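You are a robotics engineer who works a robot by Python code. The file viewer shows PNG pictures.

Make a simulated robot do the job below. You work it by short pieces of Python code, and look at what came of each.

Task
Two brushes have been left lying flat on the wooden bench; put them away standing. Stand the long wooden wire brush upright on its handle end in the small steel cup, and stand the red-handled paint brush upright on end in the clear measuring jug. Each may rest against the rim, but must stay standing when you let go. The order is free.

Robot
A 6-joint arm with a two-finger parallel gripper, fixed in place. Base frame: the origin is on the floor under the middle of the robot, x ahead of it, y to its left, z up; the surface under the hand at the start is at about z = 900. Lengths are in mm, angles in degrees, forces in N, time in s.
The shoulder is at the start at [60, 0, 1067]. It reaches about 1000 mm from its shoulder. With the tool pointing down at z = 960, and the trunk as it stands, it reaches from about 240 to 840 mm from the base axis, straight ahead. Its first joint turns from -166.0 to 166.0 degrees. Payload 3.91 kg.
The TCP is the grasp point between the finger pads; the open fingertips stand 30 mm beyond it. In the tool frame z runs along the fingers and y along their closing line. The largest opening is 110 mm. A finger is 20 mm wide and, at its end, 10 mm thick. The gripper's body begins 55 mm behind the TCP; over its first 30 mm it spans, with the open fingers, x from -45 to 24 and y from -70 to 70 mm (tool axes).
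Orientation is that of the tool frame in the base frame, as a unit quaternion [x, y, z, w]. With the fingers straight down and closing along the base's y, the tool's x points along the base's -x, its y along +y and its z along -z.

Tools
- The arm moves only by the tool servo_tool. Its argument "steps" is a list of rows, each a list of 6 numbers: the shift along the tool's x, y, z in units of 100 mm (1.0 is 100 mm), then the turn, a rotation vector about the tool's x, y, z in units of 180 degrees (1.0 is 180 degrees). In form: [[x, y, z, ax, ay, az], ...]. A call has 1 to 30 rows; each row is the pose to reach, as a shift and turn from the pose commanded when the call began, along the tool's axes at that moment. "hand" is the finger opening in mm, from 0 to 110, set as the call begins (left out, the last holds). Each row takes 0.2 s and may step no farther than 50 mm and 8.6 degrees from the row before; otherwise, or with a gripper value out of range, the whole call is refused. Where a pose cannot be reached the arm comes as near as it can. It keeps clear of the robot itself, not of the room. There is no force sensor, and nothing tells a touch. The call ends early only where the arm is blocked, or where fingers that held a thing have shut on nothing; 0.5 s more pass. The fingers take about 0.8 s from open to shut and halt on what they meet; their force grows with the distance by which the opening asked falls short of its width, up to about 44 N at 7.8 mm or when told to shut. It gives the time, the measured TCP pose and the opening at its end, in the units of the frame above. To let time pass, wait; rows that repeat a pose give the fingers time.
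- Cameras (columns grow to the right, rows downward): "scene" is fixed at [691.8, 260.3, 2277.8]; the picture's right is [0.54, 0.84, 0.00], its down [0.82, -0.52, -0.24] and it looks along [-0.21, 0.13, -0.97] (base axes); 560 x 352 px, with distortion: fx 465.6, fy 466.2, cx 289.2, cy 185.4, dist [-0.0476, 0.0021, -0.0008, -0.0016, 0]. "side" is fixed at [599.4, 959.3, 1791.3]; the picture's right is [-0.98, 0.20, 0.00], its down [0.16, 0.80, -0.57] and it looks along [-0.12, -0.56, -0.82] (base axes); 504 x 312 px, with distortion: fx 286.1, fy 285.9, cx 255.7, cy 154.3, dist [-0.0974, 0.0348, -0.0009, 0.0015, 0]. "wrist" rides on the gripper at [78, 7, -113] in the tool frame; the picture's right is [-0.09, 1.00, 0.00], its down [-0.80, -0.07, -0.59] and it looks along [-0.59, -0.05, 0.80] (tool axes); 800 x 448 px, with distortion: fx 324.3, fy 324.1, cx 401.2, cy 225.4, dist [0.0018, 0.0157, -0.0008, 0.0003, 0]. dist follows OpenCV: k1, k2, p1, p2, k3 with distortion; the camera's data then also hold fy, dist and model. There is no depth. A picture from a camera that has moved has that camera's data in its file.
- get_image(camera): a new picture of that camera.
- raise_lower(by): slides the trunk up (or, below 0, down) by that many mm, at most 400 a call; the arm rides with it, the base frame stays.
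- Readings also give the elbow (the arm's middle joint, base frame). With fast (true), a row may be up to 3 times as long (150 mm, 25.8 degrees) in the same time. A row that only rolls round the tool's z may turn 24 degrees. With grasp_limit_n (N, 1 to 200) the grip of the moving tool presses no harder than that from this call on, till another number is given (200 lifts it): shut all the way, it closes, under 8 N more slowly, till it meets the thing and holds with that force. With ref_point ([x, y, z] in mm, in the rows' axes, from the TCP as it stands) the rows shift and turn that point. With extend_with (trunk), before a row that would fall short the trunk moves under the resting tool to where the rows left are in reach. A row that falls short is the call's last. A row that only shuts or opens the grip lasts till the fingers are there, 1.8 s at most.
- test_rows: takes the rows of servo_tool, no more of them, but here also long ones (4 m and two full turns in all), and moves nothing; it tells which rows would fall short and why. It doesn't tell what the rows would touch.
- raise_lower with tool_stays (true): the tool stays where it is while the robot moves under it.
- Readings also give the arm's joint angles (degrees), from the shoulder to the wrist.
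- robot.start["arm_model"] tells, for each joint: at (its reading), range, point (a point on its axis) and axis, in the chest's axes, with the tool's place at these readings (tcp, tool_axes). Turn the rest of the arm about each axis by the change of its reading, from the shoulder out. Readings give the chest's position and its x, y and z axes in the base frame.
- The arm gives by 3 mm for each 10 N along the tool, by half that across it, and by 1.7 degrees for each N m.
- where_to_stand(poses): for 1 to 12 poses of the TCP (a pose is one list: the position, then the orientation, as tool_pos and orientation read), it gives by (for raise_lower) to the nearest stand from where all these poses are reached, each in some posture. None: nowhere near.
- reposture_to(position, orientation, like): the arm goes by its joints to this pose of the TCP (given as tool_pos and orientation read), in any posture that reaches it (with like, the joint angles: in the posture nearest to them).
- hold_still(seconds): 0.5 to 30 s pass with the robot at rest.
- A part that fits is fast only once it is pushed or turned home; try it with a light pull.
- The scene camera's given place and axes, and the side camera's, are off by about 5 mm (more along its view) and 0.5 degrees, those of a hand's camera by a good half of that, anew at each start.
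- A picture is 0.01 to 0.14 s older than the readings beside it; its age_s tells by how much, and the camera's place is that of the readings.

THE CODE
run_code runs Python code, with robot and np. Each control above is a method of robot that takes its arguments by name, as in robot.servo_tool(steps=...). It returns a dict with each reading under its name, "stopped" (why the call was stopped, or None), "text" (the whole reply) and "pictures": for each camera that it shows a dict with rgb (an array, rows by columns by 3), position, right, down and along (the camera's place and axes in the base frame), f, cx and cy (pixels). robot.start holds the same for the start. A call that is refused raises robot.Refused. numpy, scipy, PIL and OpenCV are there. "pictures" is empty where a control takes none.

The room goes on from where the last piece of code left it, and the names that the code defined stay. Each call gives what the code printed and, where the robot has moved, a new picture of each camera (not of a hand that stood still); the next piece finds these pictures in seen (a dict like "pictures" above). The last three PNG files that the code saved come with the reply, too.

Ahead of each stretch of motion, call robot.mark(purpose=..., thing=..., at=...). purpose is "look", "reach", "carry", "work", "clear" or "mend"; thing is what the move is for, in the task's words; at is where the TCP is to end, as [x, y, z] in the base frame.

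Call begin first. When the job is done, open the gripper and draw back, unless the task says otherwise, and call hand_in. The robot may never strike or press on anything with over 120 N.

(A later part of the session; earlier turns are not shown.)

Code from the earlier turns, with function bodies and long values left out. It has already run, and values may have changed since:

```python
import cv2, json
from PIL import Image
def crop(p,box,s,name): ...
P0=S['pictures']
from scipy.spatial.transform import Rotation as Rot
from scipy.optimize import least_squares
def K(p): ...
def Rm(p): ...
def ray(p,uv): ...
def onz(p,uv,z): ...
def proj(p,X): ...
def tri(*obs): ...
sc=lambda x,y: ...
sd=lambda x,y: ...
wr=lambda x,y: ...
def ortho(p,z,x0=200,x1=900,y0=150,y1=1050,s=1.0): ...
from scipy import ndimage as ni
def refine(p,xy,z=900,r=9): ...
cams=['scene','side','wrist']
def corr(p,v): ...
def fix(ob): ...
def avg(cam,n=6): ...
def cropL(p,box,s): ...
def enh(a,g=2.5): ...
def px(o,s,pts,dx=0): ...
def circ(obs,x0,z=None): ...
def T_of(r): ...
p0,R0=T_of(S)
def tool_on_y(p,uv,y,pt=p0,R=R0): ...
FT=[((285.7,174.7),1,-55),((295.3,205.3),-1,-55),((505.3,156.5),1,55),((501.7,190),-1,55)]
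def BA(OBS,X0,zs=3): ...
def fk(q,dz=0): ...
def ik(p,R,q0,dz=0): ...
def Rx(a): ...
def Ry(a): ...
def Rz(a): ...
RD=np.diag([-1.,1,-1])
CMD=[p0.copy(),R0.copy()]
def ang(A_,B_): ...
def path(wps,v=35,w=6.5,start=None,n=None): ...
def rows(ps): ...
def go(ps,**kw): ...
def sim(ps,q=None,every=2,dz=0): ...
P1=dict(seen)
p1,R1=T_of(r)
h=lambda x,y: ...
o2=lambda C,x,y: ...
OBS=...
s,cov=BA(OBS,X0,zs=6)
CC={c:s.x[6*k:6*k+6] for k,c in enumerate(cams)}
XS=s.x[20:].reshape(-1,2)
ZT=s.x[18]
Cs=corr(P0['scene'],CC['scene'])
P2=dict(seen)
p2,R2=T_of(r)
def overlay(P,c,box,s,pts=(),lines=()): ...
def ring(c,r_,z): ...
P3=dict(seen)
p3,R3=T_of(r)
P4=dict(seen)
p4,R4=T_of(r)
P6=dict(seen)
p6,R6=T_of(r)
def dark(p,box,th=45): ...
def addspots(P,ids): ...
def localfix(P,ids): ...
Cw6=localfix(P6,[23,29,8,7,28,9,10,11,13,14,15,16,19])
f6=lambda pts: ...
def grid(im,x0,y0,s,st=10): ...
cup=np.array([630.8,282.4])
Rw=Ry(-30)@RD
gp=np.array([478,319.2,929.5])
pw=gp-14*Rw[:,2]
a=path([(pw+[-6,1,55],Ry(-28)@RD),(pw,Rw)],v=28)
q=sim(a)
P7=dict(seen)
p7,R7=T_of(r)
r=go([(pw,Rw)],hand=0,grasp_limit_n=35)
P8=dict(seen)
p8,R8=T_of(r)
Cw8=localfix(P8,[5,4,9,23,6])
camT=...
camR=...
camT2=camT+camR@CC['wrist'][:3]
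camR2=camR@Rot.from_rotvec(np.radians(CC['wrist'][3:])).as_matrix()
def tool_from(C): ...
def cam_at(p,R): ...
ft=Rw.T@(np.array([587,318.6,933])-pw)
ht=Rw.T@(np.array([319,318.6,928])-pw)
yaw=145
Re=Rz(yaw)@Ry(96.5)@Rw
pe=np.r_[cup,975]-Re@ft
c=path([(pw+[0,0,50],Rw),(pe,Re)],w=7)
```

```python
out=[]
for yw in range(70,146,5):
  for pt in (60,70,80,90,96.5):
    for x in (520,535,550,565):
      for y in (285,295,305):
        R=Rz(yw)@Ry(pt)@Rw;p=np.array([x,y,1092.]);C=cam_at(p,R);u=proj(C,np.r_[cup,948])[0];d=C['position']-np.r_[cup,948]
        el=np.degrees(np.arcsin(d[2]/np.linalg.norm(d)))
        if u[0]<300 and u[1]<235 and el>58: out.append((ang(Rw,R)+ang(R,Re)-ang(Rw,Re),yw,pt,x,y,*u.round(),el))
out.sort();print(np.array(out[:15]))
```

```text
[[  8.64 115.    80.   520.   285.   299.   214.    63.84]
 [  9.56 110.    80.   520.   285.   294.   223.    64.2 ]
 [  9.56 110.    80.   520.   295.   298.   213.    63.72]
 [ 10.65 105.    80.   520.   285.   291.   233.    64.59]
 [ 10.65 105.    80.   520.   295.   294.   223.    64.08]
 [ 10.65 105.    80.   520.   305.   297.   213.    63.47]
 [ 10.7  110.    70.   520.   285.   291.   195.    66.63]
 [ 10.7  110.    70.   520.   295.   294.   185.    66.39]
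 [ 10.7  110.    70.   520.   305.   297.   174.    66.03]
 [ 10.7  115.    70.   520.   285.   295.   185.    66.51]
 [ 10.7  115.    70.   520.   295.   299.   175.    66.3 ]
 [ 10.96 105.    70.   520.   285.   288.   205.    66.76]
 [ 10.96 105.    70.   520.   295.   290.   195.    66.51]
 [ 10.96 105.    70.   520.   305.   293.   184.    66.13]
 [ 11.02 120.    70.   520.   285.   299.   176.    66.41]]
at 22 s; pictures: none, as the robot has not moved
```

```python
Rq=Rz(110)@Ry(80)@Rw;pq=np.array([520,298,1092.])
c=path([(pw+[0,0,50],Rw),(pq,Rq)],w=6.5);q=sim(c,every=4)
print([ (p+R@ft).round()[2] for p,R in c],[ (p+R@ht).round()[2] for p,R in c])
print(robot.test_rows(steps=rows(c))['text'])
robot.mark(purpose='carry',thing='long wooden wire brush',at=(pe-[0,0,70]).tolist())
r=go(c)
```

```text
0 [471. 319. 951.] [-50.  40.   0. 107. -62.  26. 106.] 0.0 wrist [ 368.  319. 1129.] elbow [ 215.  184. 1427.]
4 [ 476.  317. 1048.] [-52.  31.   0.  95. -31.  44.  61.] 0.0 wrist [ 390.  327. 1234.] elbow [ 172.  141. 1460.]
8 [ 486.  313. 1074.] [-50.  33.   0.  84. -22.  62.  28.] 0.0 wrist [ 428.  350. 1267.] elbow [ 185.  150. 1453.]
12 [ 496.  308. 1085.] [-50.  38.   0.  75. -23.  77.   4.] 0.0 wrist [ 456.  381. 1272.] elbow [ 204.  173. 1437.]
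16 [ 506.  304. 1090.] [-51.  43.   0.  70. -28.  88. -18.] 0.0 wrist [ 471.  413. 1260.] elbow [ 221.  197. 1417.]
20 [ 515.  300. 1092.] [-52.  46.   0.  69. -36.  93. -39.] 0.0 wrist [ 471.  438. 1237.] elbow [ 231.  218. 1400.]
23 [ 520.  298. 1092.] [-52.  48.   0.  69. -40.  94. -49.] 0.0 wrist [ 466.  446. 1224.] elbow [ 233.  225. 1394.]
[np.float64(943.0), np.float64(966.0), np.float64(1000.0), np.float64(1021.0), np.float64(1028.0), np.float64(1030.0), np.float64(1030.0), np.float64(1028.0), np.float64(1026.0), np.float64(1022.0), np.float64(1018.0), np.float64(1013.0), np.float64(1009.0), np.float64(1004.0), np.float64(999.0), np.float64(995.0), np.float64(990.0), np.float64(987.0), np.float64(983.0), np.float64(981.0), np.float64(979.0), np.float64(977.0), np.float64(976.0), np.float64(976.0)] [np.float64(938.0), np.float64(961.0), np.float64(997.0), np.float64(1030.0), np.float64(1051.0), np.float64(1069.0), np.float64(1085.0), np.float64(1100.0), np.float64(1115.0), np.float64(1129.0), np.float64(1142.0), np.float64(1155.0), np.float64(1167.0), np.float64(1179.0), np.float64(1189.0), np.float64(1199.0), np.float64(1208.0), np.float64(1216.0), np.float64(1223.0), np.float64(1229.0), np.float64(1234.0), np.float64(1237.0), np.float64(1239.0), np.float64(1239.0)]
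every row is in reach
clock: 27.1
tool_pos: [519.6, 299.8, 1090.7]
orientation: [0.744, -0.519, 0.346, 0.241]
finger_gap: 19.2
joint angles: [-52.4, 47.1, 0.0, 70.0, -40.4, 93.9, -49.0]
elbow: [230.0, 224.7, 1397.2]
joints allow a turn about the tool's z of: [220.0, -120.0]
trunk travel left (down, up): [-482.0, 58.0]
chest position: [1.0, 1.0, 1067.0]
chest axes: [[1.0, 0.0, -0.0009], [0.0, 1.0, -0.0016], [0.0009, 0.0016, 1.0]]
err [-0.4  1.8 -1.3] 0.2595980020713005 stopped None
at 27 s; pictures: scene, wrist, side
```

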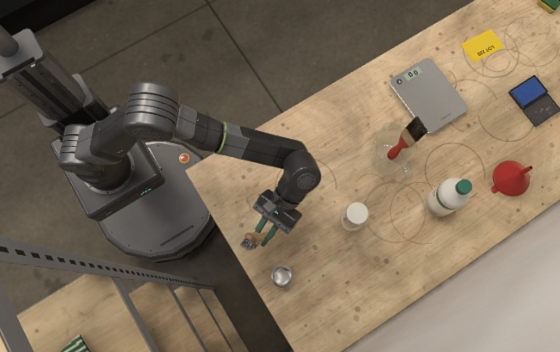

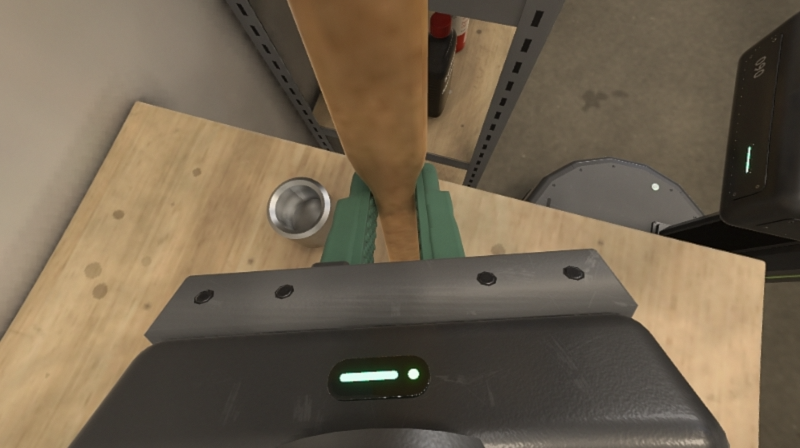

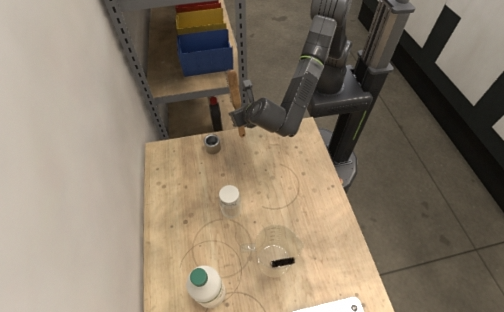

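```python
P9=dict(seen);p9,R9=T_of(r)
Cw9=corr(P9['wrist'],CC['wrist'])
Image.fromarray(cropL(P9['wrist'],(260,170,340,255),12)).save('a.png')
Image.fromarray(np.hstack([cropL(P8['wrist'],(270,0,480,280),3),cropL(P9['wrist'],(270,0,480,280),3)])).save('b.png')
B=lambda x,y,z:Rw.T@(np.array([x,318.6+y,z])-pw)
def bl(p,R): return [np.array([p+R@B(*v) for v in L]) for L in ([(587,0,933),(575,11.5,933),(500,9.5,929.5),(460,9.5,929),(440,14.5,928.5),(332,14.5,928),(319,0,928),(332,-14.5,928),(440,-14.5,928.5),(460,-9.5,929),(500,-9.5,929.5),(575,-11.5,933),(587,0,933)],[(328,11,921),(328,11,898),(328,-11,898),(328,-11,921)])]
Image.fromarray(np.hstack([overlay(P9,'side',(200,60,270,160),9,[],bl(p9,R9)+[ring(cup,30,948)]),overlay(P9,'scene',(225,195,305,295),9,[],bl(p9,R9)+[ring(cup,30,948)])])).save('c.png')
print(dark(P9['side'],(273,256,292,270)))
```

```text
[281.93 262.02]
at 27 s; pictures: a.png, b.png, c.png
```

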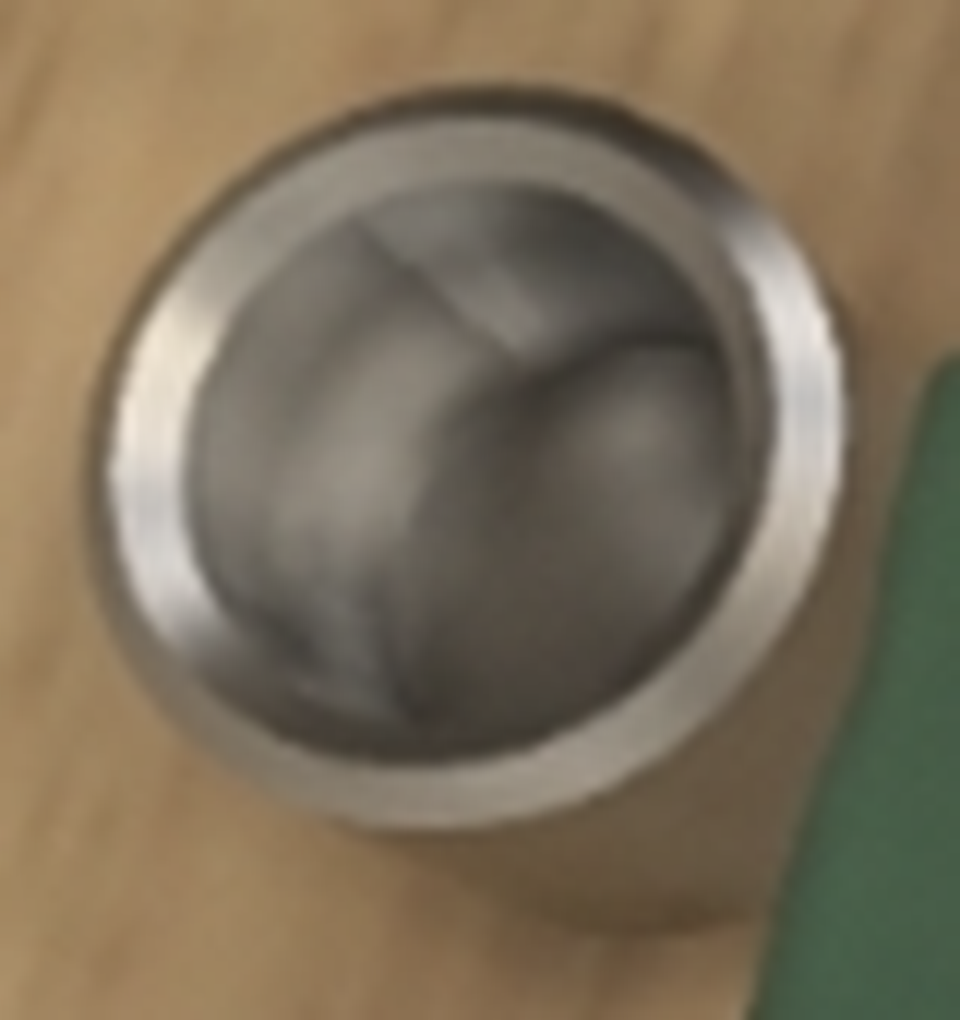

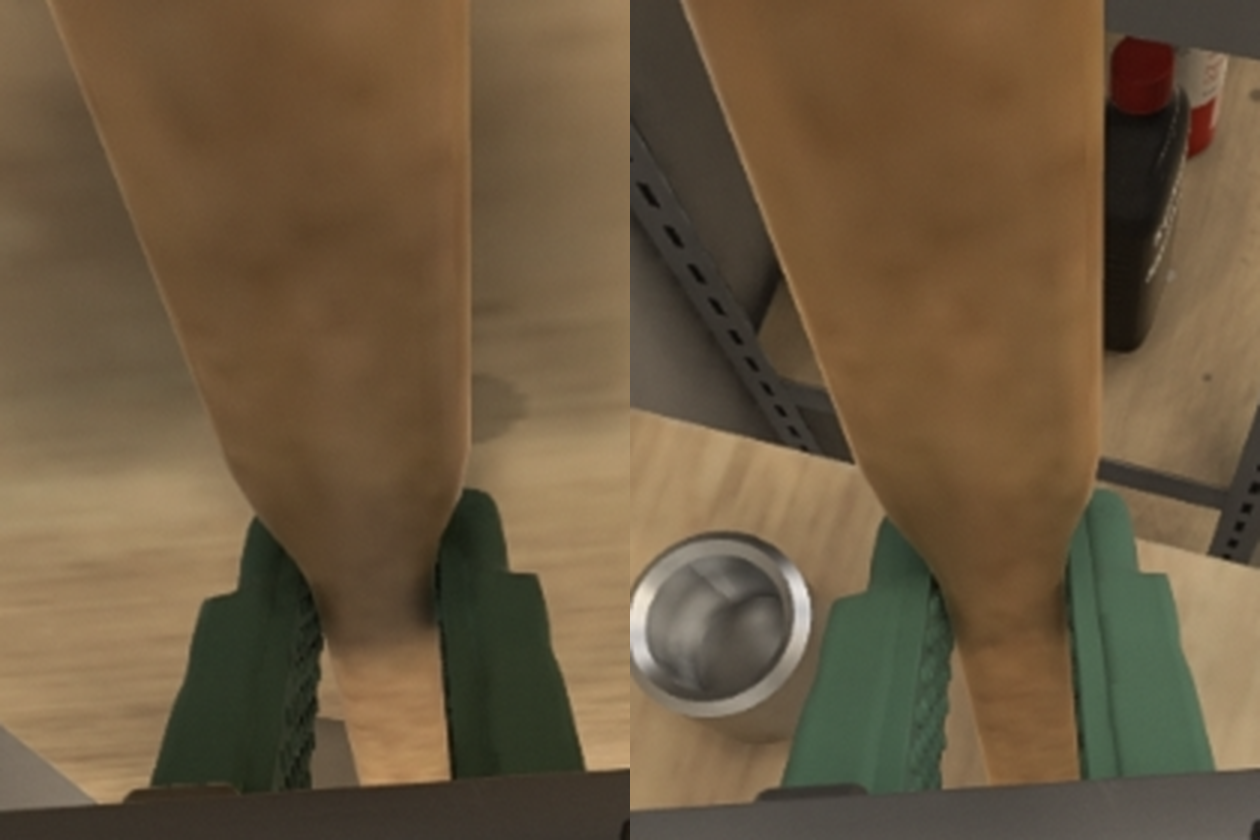

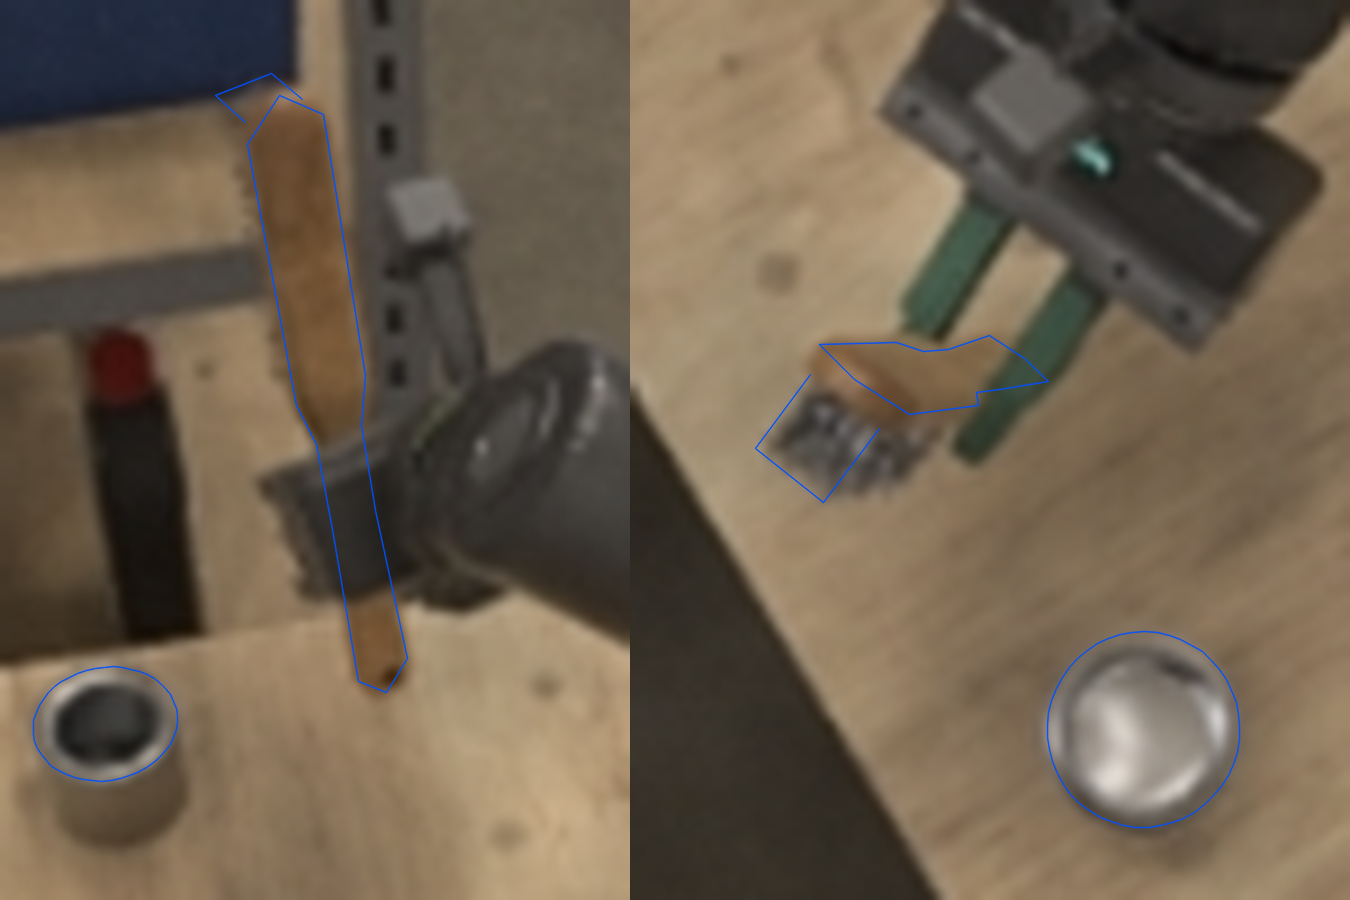

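```python
f9=lambda pts:px((260,170),12,pts)
outer=f9([(480,82),(620,105),(745,190),(820,300),(848,420),(825,555),(750,682),(620,785),(450,830),(300,812),(170,720),(100,600),(85,470),(120,320),(210,195),(340,112)])
bore=f9([(480,180),(590,200),(680,275),(728,380),(350,215),(250,310),(195,420),(190,520),(225,610)])
cham=f9([(480,115),(600,135),(700,205),(765,330),(772,460),(725,590),(640,690),(520,750),(400,763),(280,735),(170,650),(112,500),(140,330),(230,212),(350,138)])
floor=f9([(705,340),(640,335),(560,352),(500,385),(445,440),(410,520),(400,620),(415,700)])
o=circ([(Cw9,outer)],[630,280,29],z=948)[0];print('outer',o)
print('cham',circ([(Cw9,cham)],[630,280,29],z=948)[0])
for z in(947,945,943):print('bore',z,circ([(Cw9,bore)],[630,280,29],z=z)[0])
for z in(900,903,906,909,912):
    print('floor',z,circ([(Cw9,floor)],[630,280,22],z=z)[0],np.array([np.linalg.norm(onz(Cw9,u,z)[:2]-o[:2]) for u in floor]))
Image.fromarray(overlay(P9,'wrist',(260,170,340,255),12,[],[ring(o,30,948),ring(o,22.3,946),ring(o,22.3,905),ring(o,30,899)])).save('a.png')
print(tool_from(Cw9)[0]-pq,np.degrees(Rot.from_matrix(tool_from(Cw9)[1]@Rq.T).as_rotvec()))
# brush shift in the grip between P8 and P9 (texture flow)
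def flow(Pa,Pb,boxes):
    for b in boxes:
        f=lambda P:(lambda g:(ni.gaussian_filter(g,1.2)-ni.gaussian_filter(g,8)).astype(np.float32))(np.log(P['wrist']['rgb'].astype(float).mean(2)+5))
        A_,B_=f(Pa),f(Pb);t=A_[b[1]:b[3],b[0]:b[2]];m=cv2.matchTemplate(B_[b[1]-10:b[3]+10,b[0]-6:b[2]+6],t,cv2.TM_CCOEFF_NORMED)
        m2=cv2.resize(m,None,fx=8,fy=8,interpolation=cv2.INTER_CUBIC);i,j=np.unravel_index(m2.argmax(),m2.shape);print(b,(j+.5)/8-.5-6,(i+.5)/8-.5-10,m.max().round(2))
BX=[(335,12,405,60),(350,60,405,110),(362,105,405,150)]
flow(P7,P8,BX);flow(P8,P9,BX)
```

```text
outer [632.19 279.43  30.15]
cham [634.04 278.61  26.32]
bore 947 [632.88 279.    21.59]
bore 945 [633.83 278.64  21.75]
bore 943 [634.79 278.29  21.9 ]
floor 900 [635.3  277.26  22.31] [24.71 25.45 26.13 26.34 26.15 25.02 23.9  23.54]
floor 903 [634.05 277.73  22.11] [23.83 24.31 24.75 24.84 24.62 23.56 22.7  22.67]
floor 906 [632.8  278.21  21.91] [23.01 23.21 23.39 23.35 23.08 22.11 21.53 21.87]
floor 909 [631.56 278.68  21.7 ] [22.25 22.15 22.05 21.87 21.54 20.67 20.41 21.12]
floor 912 [630.31 279.15  21.5 ] [21.55 21.15 20.73 20.39 20.   19.24 19.33 20.45]
[-0.56 -1.17 -0.82] [0.13 0.01 0.23]
(335, 12, 405, 60) -0.4375 -2.9375 0.97
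(350, 60, 405, 110) 0.3125 -2.6875 0.83
(362, 105, 405, 150) 0.4375 -3.3125 0.66
(335, 12, 405, 60) 1.4375 0.4375 0.95
(350, 60, 405, 110) 0.5625 0.4375 0.92
(362, 105, 405, 150) 0.3125 0.5625 0.94
at 27 s; pictures: a.png
```

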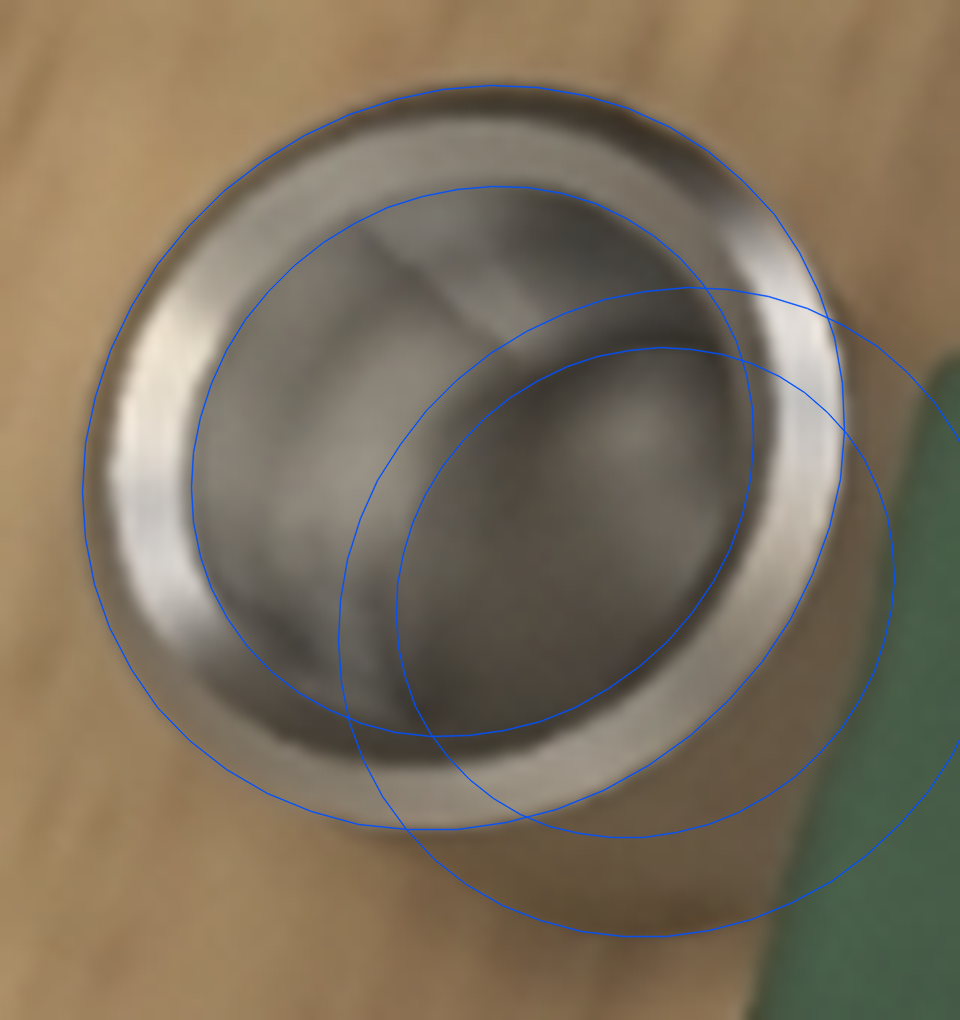

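```python
cup=np.array([631.5,281.0]);u=np.array([np.cos(np.radians(yaw)),np.sin(np.radians(yaw)),0]);vv=np.array([-u[1],u[0],0])
Bk=B(546,0,937.7)
def place(rad,zf,R=None,lat=0):
    R=Re if R is None else R
    p=np.r_[cup,0]+u*rad+vv*lat-R@Bk;p[2]=zf-(R@ft)[2];return p
pin=place(15,912);pab=place(10,968)
c=path([(place(10,977)+[-14,2,0],Rz(yaw-3)@Ry(95)@Rw),(place(10,960),Re),(pin,Re)],v=20,w=6)
for p,R in c: print(p.round(),'foot rel',(p+R@ft-np.r_[cup,0]).round(1))
sim(c,every=4)
print(robot.test_rows(steps=rows(c))['text'])
```

```text
[ 523.  298. 1092.] foot rel [-111.8   26.9  976.1]
[ 529.  298. 1092.] foot rel [-103.8   23.8  975.9]
[ 540.  298. 1092.] foot rel [-91.1  19.4 975.7]
[ 551.  298. 1092.] foot rel [-77.   15.2 975.7]
[ 564.  297. 1092.] foot rel [-61.   11.1 975.8]
[ 579.  297. 1092.] foot rel [-42.8   7.3 976.1]
[ 596.  296. 1091.] foot rel [-21.2   3.8 976.4]
[ 611.  294. 1081.] foot rel [ -3.2   0.9 966.5]
[ 613.  293. 1062.] foot rel [ -0.7   0.5 947.8]
[ 611.  294. 1043.] foot rel [ -1.9   1.4 928.6]
[ 610.  296. 1031.] foot rel [ -3.7   2.7 916.5]
[ 609.  296. 1026.] foot rel [ -4.7   3.3 912. ]
0 [ 523.  298. 1092.] [-52.  48.   0.  70. -42.  93. -50.] 0.0 wrist [ 464.  445. 1222.] elbow [ 233.  225. 1394.]
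4 [ 564.  297. 1092.] [-51.  47.   0.  78. -59.  81. -54.] 0.0 wrist [ 448.  431. 1195.] elbow [ 235.  219. 1397.]
8 [ 613.  293. 1062.] [-47.  50.   0.  84. -78.  68. -50.] 0.0 wrist [ 459.  401. 1144.] elbow [ 264.  215. 1383.]
11 [ 609.  296. 1026.] [-47.  53.   0.  85. -79.  68. -46.] 0.0 wrist [ 455.  404. 1108.] elbow [ 274.  229. 1366.]
every row is in reach
at 27 s; pictures: scene, wrist, side
```

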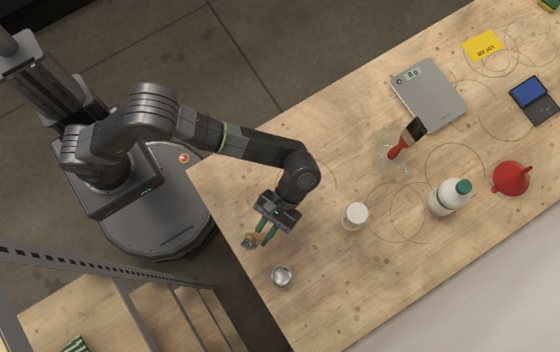

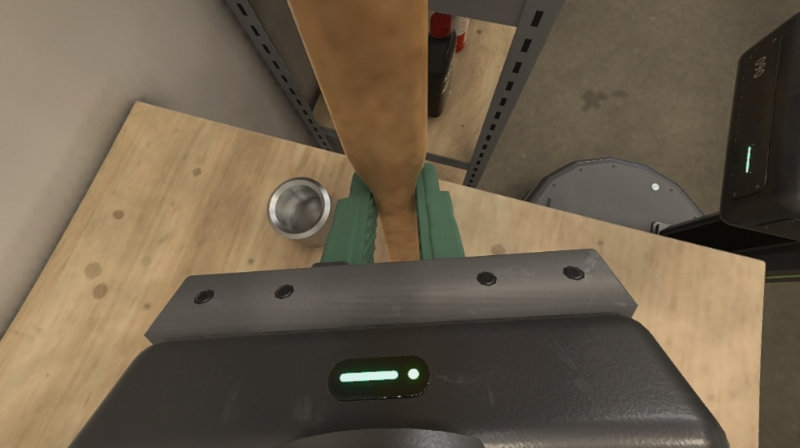

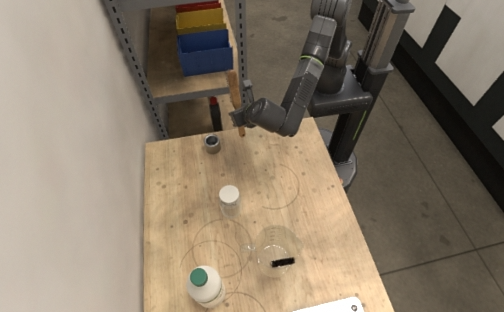

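```python
c=path([(place(10,977)+[-14,2,0],Rz(yaw-3)@Ry(95)@Rw),(place(10,963),Re),(pin,Re)],v=14,w=6)
robot.mark(purpose='carry',thing='long wooden wire brush',at=place(22,906).tolist())
r=go(c)
```

```text
clock: 30.3
tool_pos: [608.9, 294.3, 1025.7]
orientation: [0.799, -0.248, 0.523, 0.163]
finger_gap: 19.2
joint angles: [-46.8, 52.5, 0.0, 85.6, -79.6, 67.2, -45.8]
elbow: [272.5, 224.3, 1365.6]
joints allow a turn about the tool's z of: [210.0, -120.0]
trunk travel left (down, up): [-482.0, 58.0]
chest position: [1.2, 0.9, 1067.0]
chest axes: [[1.0, 0.0, -0.0011], [0.0, 1.0, -0.0015], [0.0011, 0.0015, 1.0]]
err [ 0.18 -1.92 -0.58] 0.48102886939728007 stopped None
at 30 s; pictures: scene, wrist, side
```

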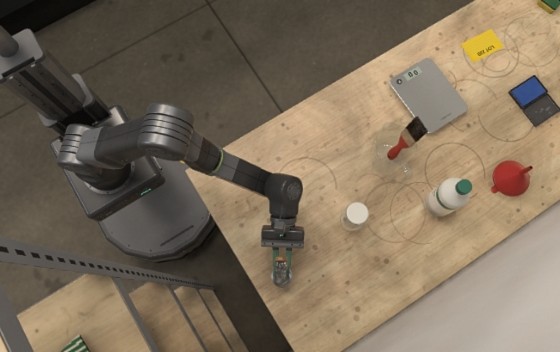

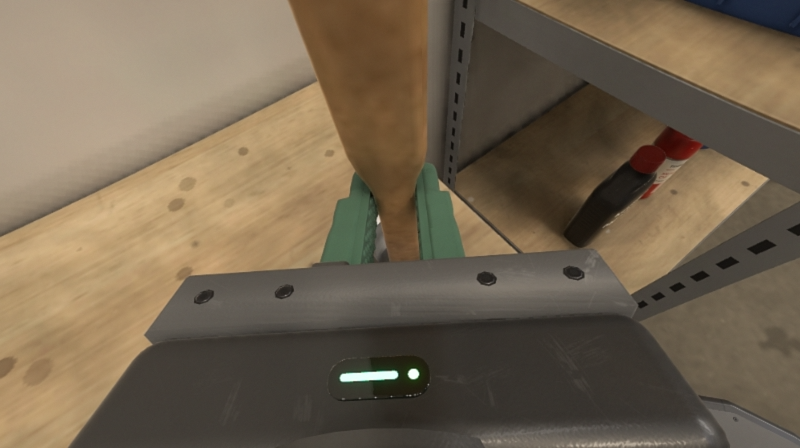

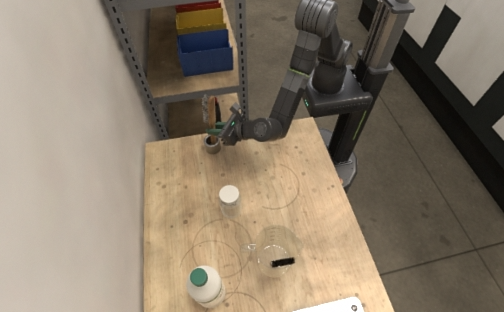

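```python
P10=dict(seen);p10,R10=T_of(r)
def show(P,p,R):
    L=bl(p,R)+[ring(cup,30,948)]
    Image.fromarray(np.hstack([overlay(P,'side',(192,85,242,160),12,[],L),cropL(P['side'],(192,85,232,160),12),overlay(P,'scene',(262,220,302,295),12,[p+R@np.array([0,s_*14,30]) for s_ in(1,-1)],L[1:])])).save('a.png')
    Image.fromarray(np.hstack([overlay(P,'wrist',(350,160,450,270),8,[],[ring(cup,30,948),ring(cup,22,947)]),cropL(P['wrist'],(350,160,450,270),8)])).save('b.png')
Cw10=corr(P10['wrist'],CC['wrist']);pc,Rc=tool_from(Cw10)
print(pc-CMD[0],np.degrees(Rot.from_matrix(Rc@Re.T).as_rotvec()),np.degrees(Rot.from_matrix(R10@Re.T).as_rotvec()))
show(P10,pc,Rc);flow(P9,P10,BX)
im=cv2.resize(P10['wrist']['rgb'],None,fx=3,fy=3,interpolation=cv2.INTER_CUBIC)
for i,q_ in enumerate(proj(Cw10,np.c_[XS,np.full(len(XS),ZT)])):
    if 0<q_[0]<800 and 0<q_[1]<448:
        cv2.circle(im,tuple(int(x) for x in q_*3+1.5),2,(0,0,255),-1);cv2.putText(im,str(i),tuple(int(x) for x in q_*3+8),0,.6,(0,0,255),1)
Image.fromarray(im[200:1250,:1200]).save('c.png')
```

```text
[ 0.7  -0.61 -0.97] [0.07 0.09 0.4 ] [-0.01  0.09  0.47]
(335, 12, 405, 60) -0.3125 -0.4375 0.94
(350, 60, 405, 110) -0.3125 -0.3125 0.97
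(362, 105, 405, 150) -0.0625 -0.3125 0.97
at 30 s; pictures: a.png, b.png, c.png
```

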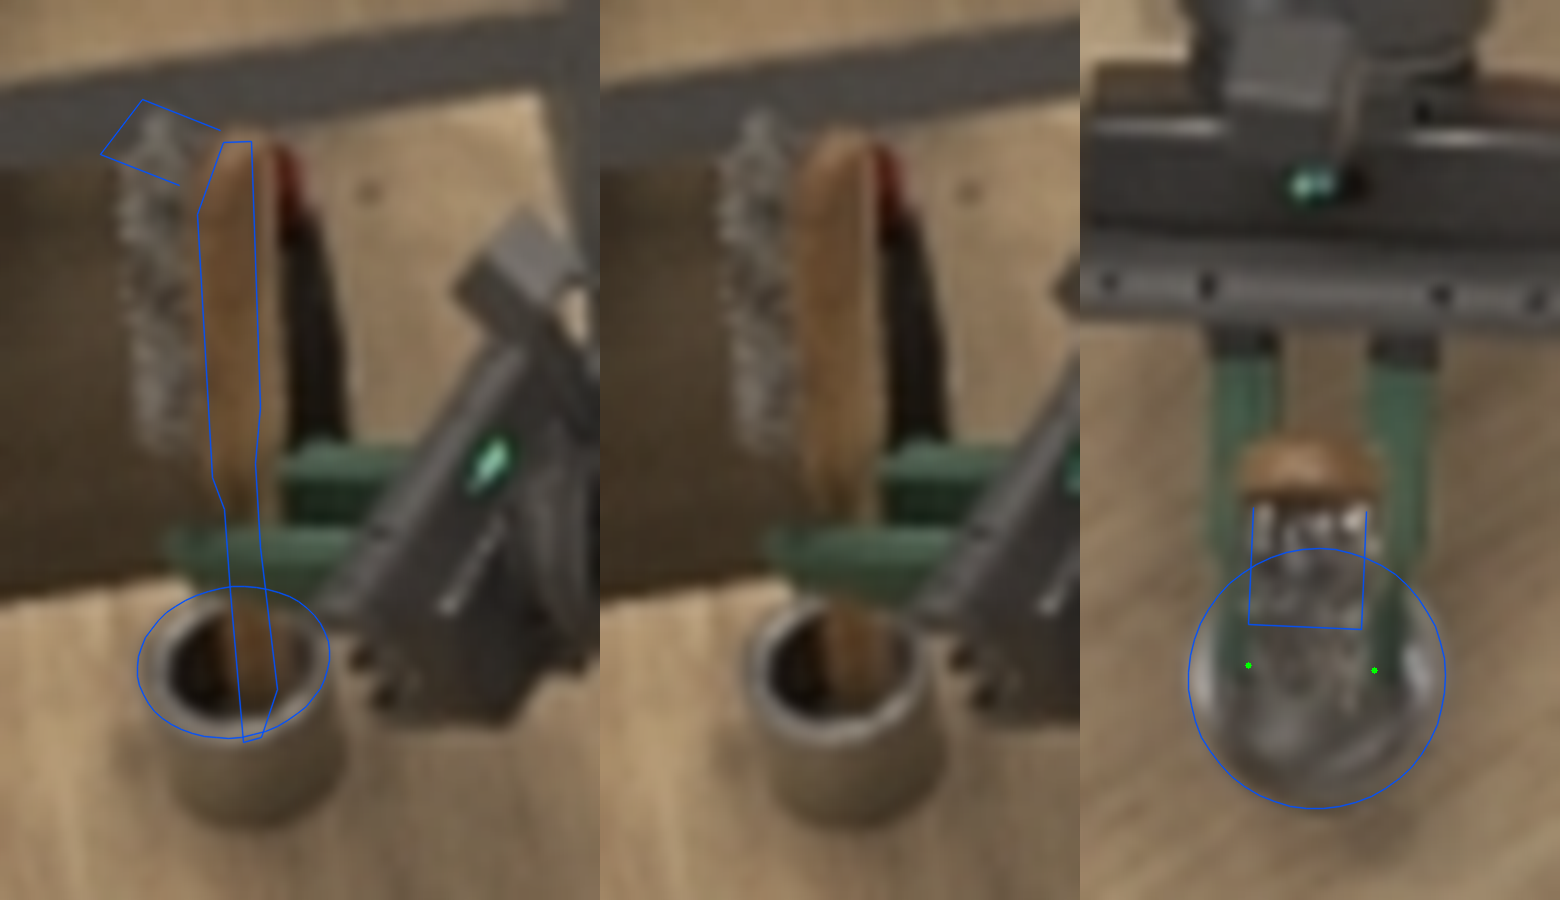

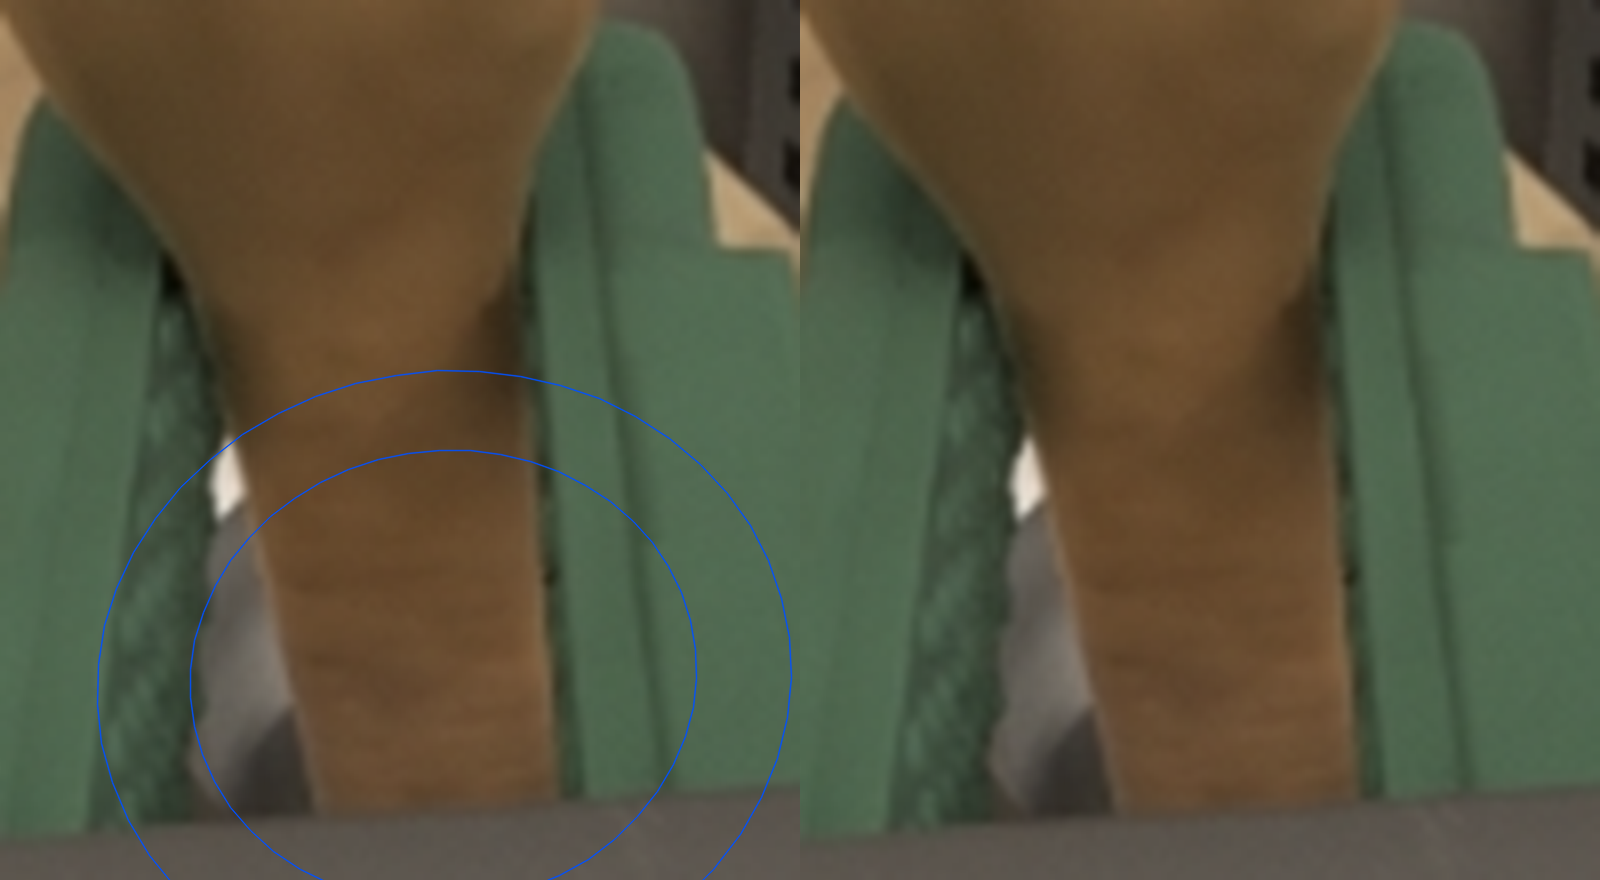

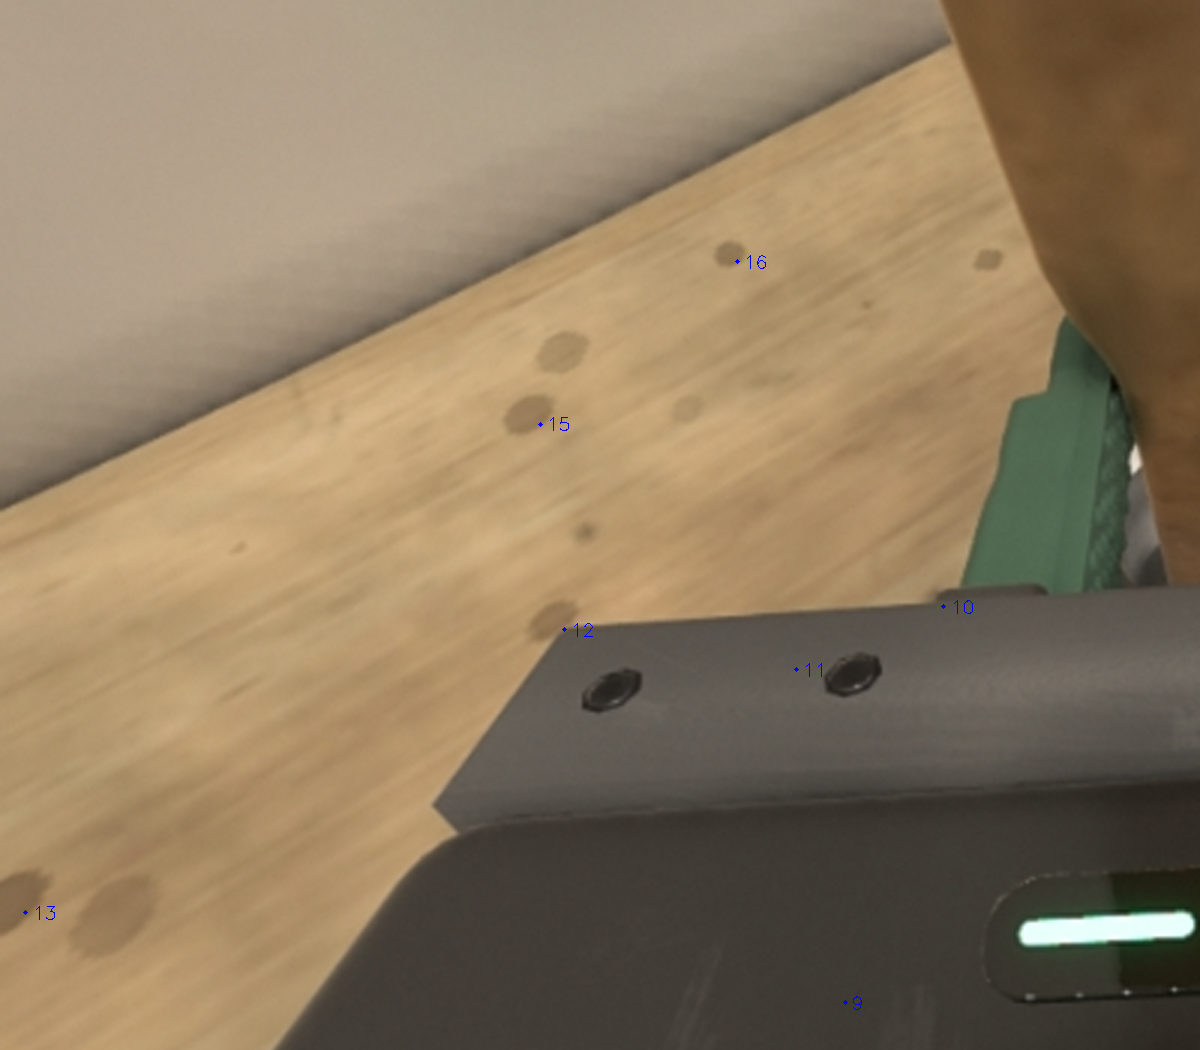

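```python
ims=[]
for P in (P6,P9,P10):
    ims.append(ortho(corr(P['wrist'],CC['wrist']),ZT,560,900,200,600,1.3))
ims.append(ortho(Cs,ZT,560,900,200,600,1.3))
Image.fromarray(np.vstack([np.hstack(ims[:2]),np.hstack(ims[2:])])).save('a.png')
ims=[]
for P in (P0,P8,P2):
    ims.append(ortho(corr(P['wrist'],CC['wrist']),ZT,340,680,200,600,1.3))
ims.append(ortho(Cs,ZT,340,680,200,600,1.3))
Image.fromarray(np.vstack([np.hstack(ims[:2]),np.hstack(ims[2:])])).save('b.png')
print(np.c_[np.arange(len(XS)),XS])
```

```text
[[   0.    314.03  342.23]
 [   1.    305.78  369.83]
 [   2.    322.47  463.6 ]
 [   3.    304.98  536.46]
 [   4.    386.39  353.44]
 [   5.    438.47  261.19]
 [   6.    386.43  511.24]
 [   7.    532.91  609.91]
 [   8.    527.25  534.42]
 [   9.    610.13  409.89]
 [  10.    682.63  342.98]
 [  11.    692.36  384.73]
 [  12.    746.58  433.53]
 [  13.    757.22  564.9 ]
 [  14.    802.9   572.77]
 [  15.    823.92  416.47]
 [  16.    847.22  336.55]
 [  17.    375.9   763.39]
 [  18.    394.21  632.06]
 [  19.    643.07  782.18]
 [  20.    334.84  880.38]
 [  21.    550.36 1032.42]
 [  22.    717.4   653.69]
 [  23.    524.8   377.72]
 [  24.    288.73  891.31]
 [  25.    403.49  460.17]
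 [  26.    235.06  534.59]
 [  27.    252.97  540.12]
 [  28.    588.75  530.43]
 [  29.    497.94  506.59]]
at 30 s; pictures: a.png, b.png
```

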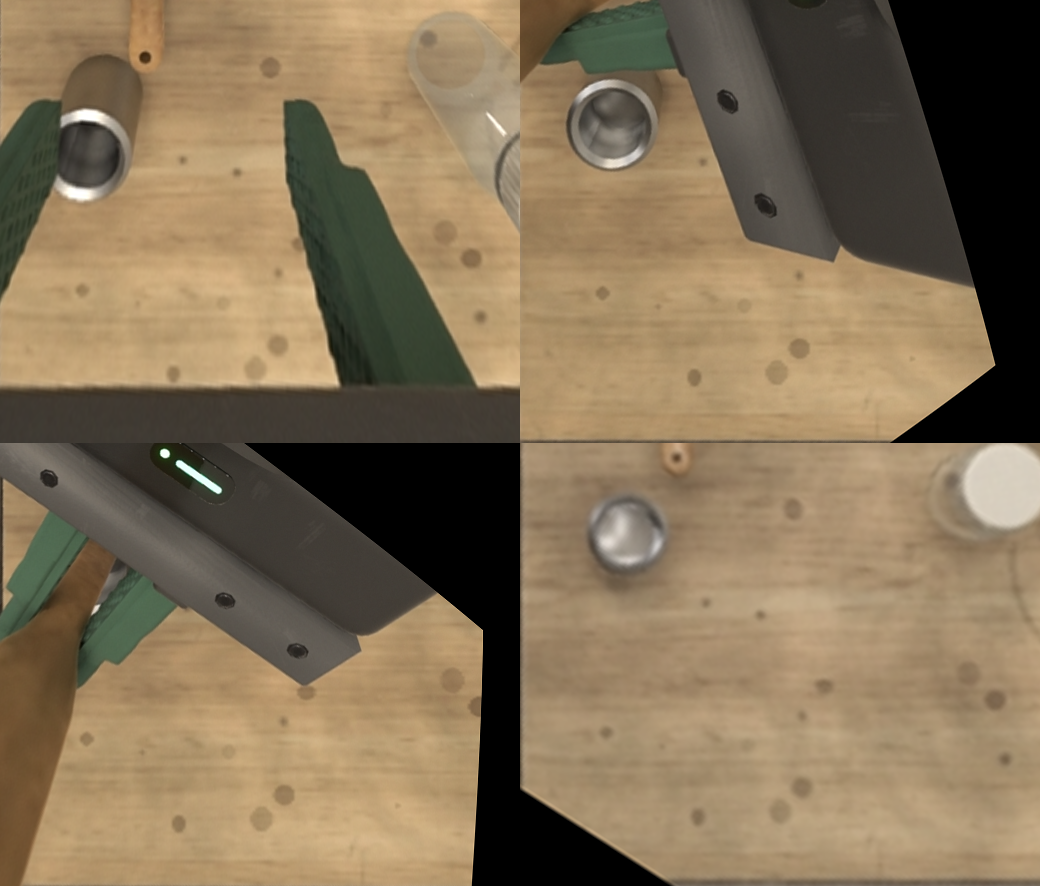

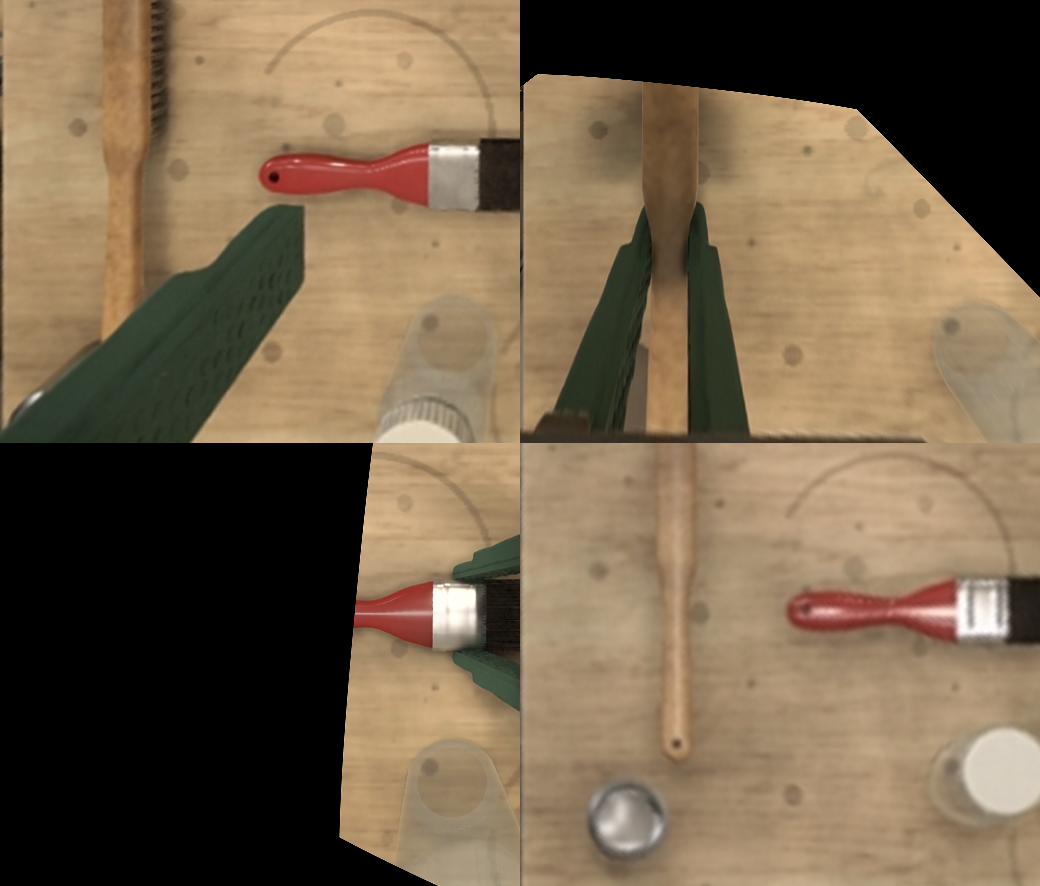

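```python
PW={0:P0,1:P1,2:P2,6:P6,8:P8,9:P9,10:P10}
O2=[(i,c,p,uv) for i,c,p,uv in OBS]
XN=np.vstack([XS,[[783,265],[770,416],[843,399],[738,544],[454,420],[548,900]]])[:35]
def add(P,c,x0,items,off=(0,0),man=()):
    C=corr(P[c],CC[c])
    for i,(a_,b_) in items.items():
        xy=(x0+(b_-off[1])/1.3,200+(a_-off[0])/1.3)
        O2.append((i,c,P[c],proj(C,[*xy,ZT])[0] if i in man else refine2(C,xy,SZ.get(i,3))))
SZ={5:5,9:5,15:5,32:6,33:6,13:5,16:4,28:4.5,29:5,6:4.5,8:2,23:2,10:2,11:2,31:2,34:2.5,30:3.5}
def refine2(p,xy,sg):
    s=4;o=ortho(p,ZT,xy[0]-25,xy[0]+25,xy[1]-25,xy[1]+25,s).astype(float).mean(2);n=25*s
    m=np.median(o);o[o<o[n-2:n+3,n-2:n+3].mean()-12]=m
    g=ni.gaussian_filter(o,sg*s*.8)-ni.gaussian_filter(o,1.6*sg*s)
    w=3*s;sub=g[n-w:n+w+1,n-w:n+w+1];i,j=np.unravel_index(sub.argmin(),sub.shape)
    return proj(p,[xy[0]+(i-w)/s,xy[1]+(j-w)/s,ZT])[0]
add(P6,'wrist',560,{9:(270,67),28:(429,38),10:(183,160),11:(237,172),33:(445,232),13:(471,258),14:(480,317),30:(82,290),31:(278,273),15:(278,345),32:(255,369),16:(173,373)})
for i in (23,8,7): O2.append((i,'wrist',P6['wrist'],refine2(Cw6,XS[i],SZ.get(i,3))))
add(P9,'wrist',560,{10:(703,161),30:(602,293),31:(799,276),15:(799,348),32:(776,372),16:(694,377)},(520,0))
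add(P10,'wrist',560,{30:(86,738),31:(283,721),15:(284,794),32:(261,818),16:(179,823),33:(452,680)},(0,443))
add(P0,'scene',560,{30:(606,732),31:(802,716),32:(779,810),33:(968,673)},(520,443))
add(P8,'wrist',340,{5:(598,130),34:(807,150),23:(751,243),29:(921,208),8:(957,246),28:(951,326),9:(792,355)},(520,0))
add(P2,'wrist',340,{6:(404,502),8:(435,687),28:(430,767)},(0,443))
add(P0,'wrist',340,{34:(286,147)},man=(34,))
VID={id(P['wrist']):k for k,P in enumerate(PW.values())}
def camv(v,c,p):
    C=corr(p,v[6*cams.index(c):6*cams.index(c)+6])
    return corr(C,v[20+6*VID[id(p)]:26+6*VID[id(p)]]) if c=='wrist' else C
G={}
for i,c,p,uv in O2: G.setdefault(id(p),(c,p,[],[]));G[id(p)][2].append(i);G[id(p)][3].append(uv)
nv=20+6*len(PW)
def res(v):
    z=v[18];X=v[nv:].reshape(-1,2);r_=[]
    for c,p,ii,uvs in G.values(): r_+=list(((proj(camv(v,c,p),np.c_[X[ii],np.full(len(ii),z)])-np.array(uvs))/(0.25 if c!='wrist' else 0.4)).ravel())
    cw=corr(P0['wrist'],np.zeros(6));cw['position']=camT;cw['right'],cw['down'],cw['along']=camR.T;cw=corr(cw,v[12:18])
    for uv,sx,y in FT: r_+=list((proj(cw,np.array([sx*v[19],y,30]))[0]-uv)/1.5)
    r_+=list(v[:6]/[4,4,7,.4,.4,.4])+list(v[6:12]/[4,4,7,.4,.4,.4])+list(v[12:18]/[2.5,2.5,4,.3,.3,.3])+[(z-900)/6]+list((v[20:nv].reshape(-1,6)/[1,1,1,.12,.12,.12]).ravel())
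    return np.array(r_)
s2=least_squares(res,np.r_[s.x[:20],np.zeros(nv-20),XN.ravel()],loss='soft_l1')
v=s2.x;print(v[:18].reshape(3,6),v[18:20],v[20:nv].reshape(-1,6),s2.fun.std(),np.abs(s2.fun).max())
N={k:camv(v,'wrist',P['wrist']) for k,P in PW.items()};Ns=camv(v,'scene',P0['scene']);Nd=camv(v,'side',P0['side']);Z2=v[18]
hole=tri((N[6],f6([(643,229)])[0]),(Ns,sc(311,712)[1]),(Nd,sd(290,191)[1]))[0];print('hole',hole)
ob=circ([(N[6],f6([(152,372),(190,310),(270,255),(380,232),(500,255),(640,350),(665,410)]))],[630,280,29],z=Z2+1)[0];print('base',ob)
oo=circ([(N[9],outer),(N[6],f6([(165,592),(250,550),(350,537),(460,555),(560,605),(630,680),(657,770),(630,850)]))],[630,280,29,948])[0];print('outer',oo)
print('bore',circ([(N[9],bore),(N[6],f6([(228,843),(300,876),(390,887),(480,872),(550,828),(580,760),(565,710)]))],[630,280,29,948])[0])
for z in (903,906,909): print(z,np.mean([np.linalg.norm(onz(N[9],q_,z)[:2]-oo[:2]) for q_ in floor]))
Rrel=Rm(N[10])@Rm(N[8]).T;mv=lambda X:Rrel@(X-N[8]['position'])+N[10]['position']
f10=mv(hole+[12.8,0,-5.7]);b10=mv(hole+[-28,0,-1]);print('foot',f10,'model',CMD[0]+Re@ft,'back',(b10-np.r_[oo[:2],0])@np.array([u,vv,[0,0,1]]).T,'lean',np.degrees(np.arcsin((Rrel@[-1,0,0])@np.array([u,vv]).T)))
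```

```text
[[-1.45  3.41  2.15 -0.28  0.37 -0.15]
 [ 0.71  0.85  0.95  0.03 -0.1  -0.08]
 [ 1.98  0.67 -7.67  0.04  0.41  0.1 ]] [899.14   9.47] [[-0.23  0.22 -0.47  0.06 -0.1   0.09]
 [-0.89 -0.17  0.05  0.01  0.01  0.13]
 [-0.18 -0.28 -0.02  0.01 -0.02 -0.08]
 [ 0.47 -0.18 -0.46  0.01  0.12 -0.02]
 [-0.18 -0.45  0.08 -0.03 -0.01  0.01]
 [-0.77  0.77 -0.24 -0.05 -0.06 -0.04]
 [ 0.8   0.3  -0.16 -0.    0.04 -0.04]] 0.5561109085516359 3.797576783099771
hole [574.66 318.48 939.52]
base [631.03 282.74  30.04]
outer [631.35 281.97  30.03 949.28]
bore [632.03 281.57  21.68 947.97]
903 24.274370755082252
906 23.058427378097825
909 21.871297899975268
foot [625.62 284.28 910.12] model [626.84 284.26 912.  ] back [ 15.1    1.34 950.17] lean [ 6.2  -0.14]
at 30 s; pictures: none, as the robot has not moved
```

```python
pn=CMD[0]+7*u-1.0*vv
robot.mark(purpose='carry',thing='long wooden wire brush',at=(pn-[0,0,3]).tolist())
r=go(path([(pn,Re)],n=3))
```

```text
clock: 31.2
tool_pos: [604.1, 300.5, 1027.0]
orientation: [0.798, -0.248, 0.524, 0.164]
finger_gap: 19.2
joint angles: [-47.5, 52.5, 0.0, 85.7, -79.3, 67.7, -45.5]
elbow: [272.4, 229.4, 1367.5]
joints allow a turn about the tool's z of: [210.0, -120.0]
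trunk travel left (down, up): [-482.0, 58.0]
chest position: [0.3, 1.4, 1066.8]
chest axes: [[1.0, -0.0001, -0.0013], [0.0001, 1.0, -0.0015], [0.0013, 0.0015, 1.0]]
err [ 0.54 -0.55  0.72] 0.4316362251632216 stopped None
at 31 s; pictures: scene, wrist, side
```

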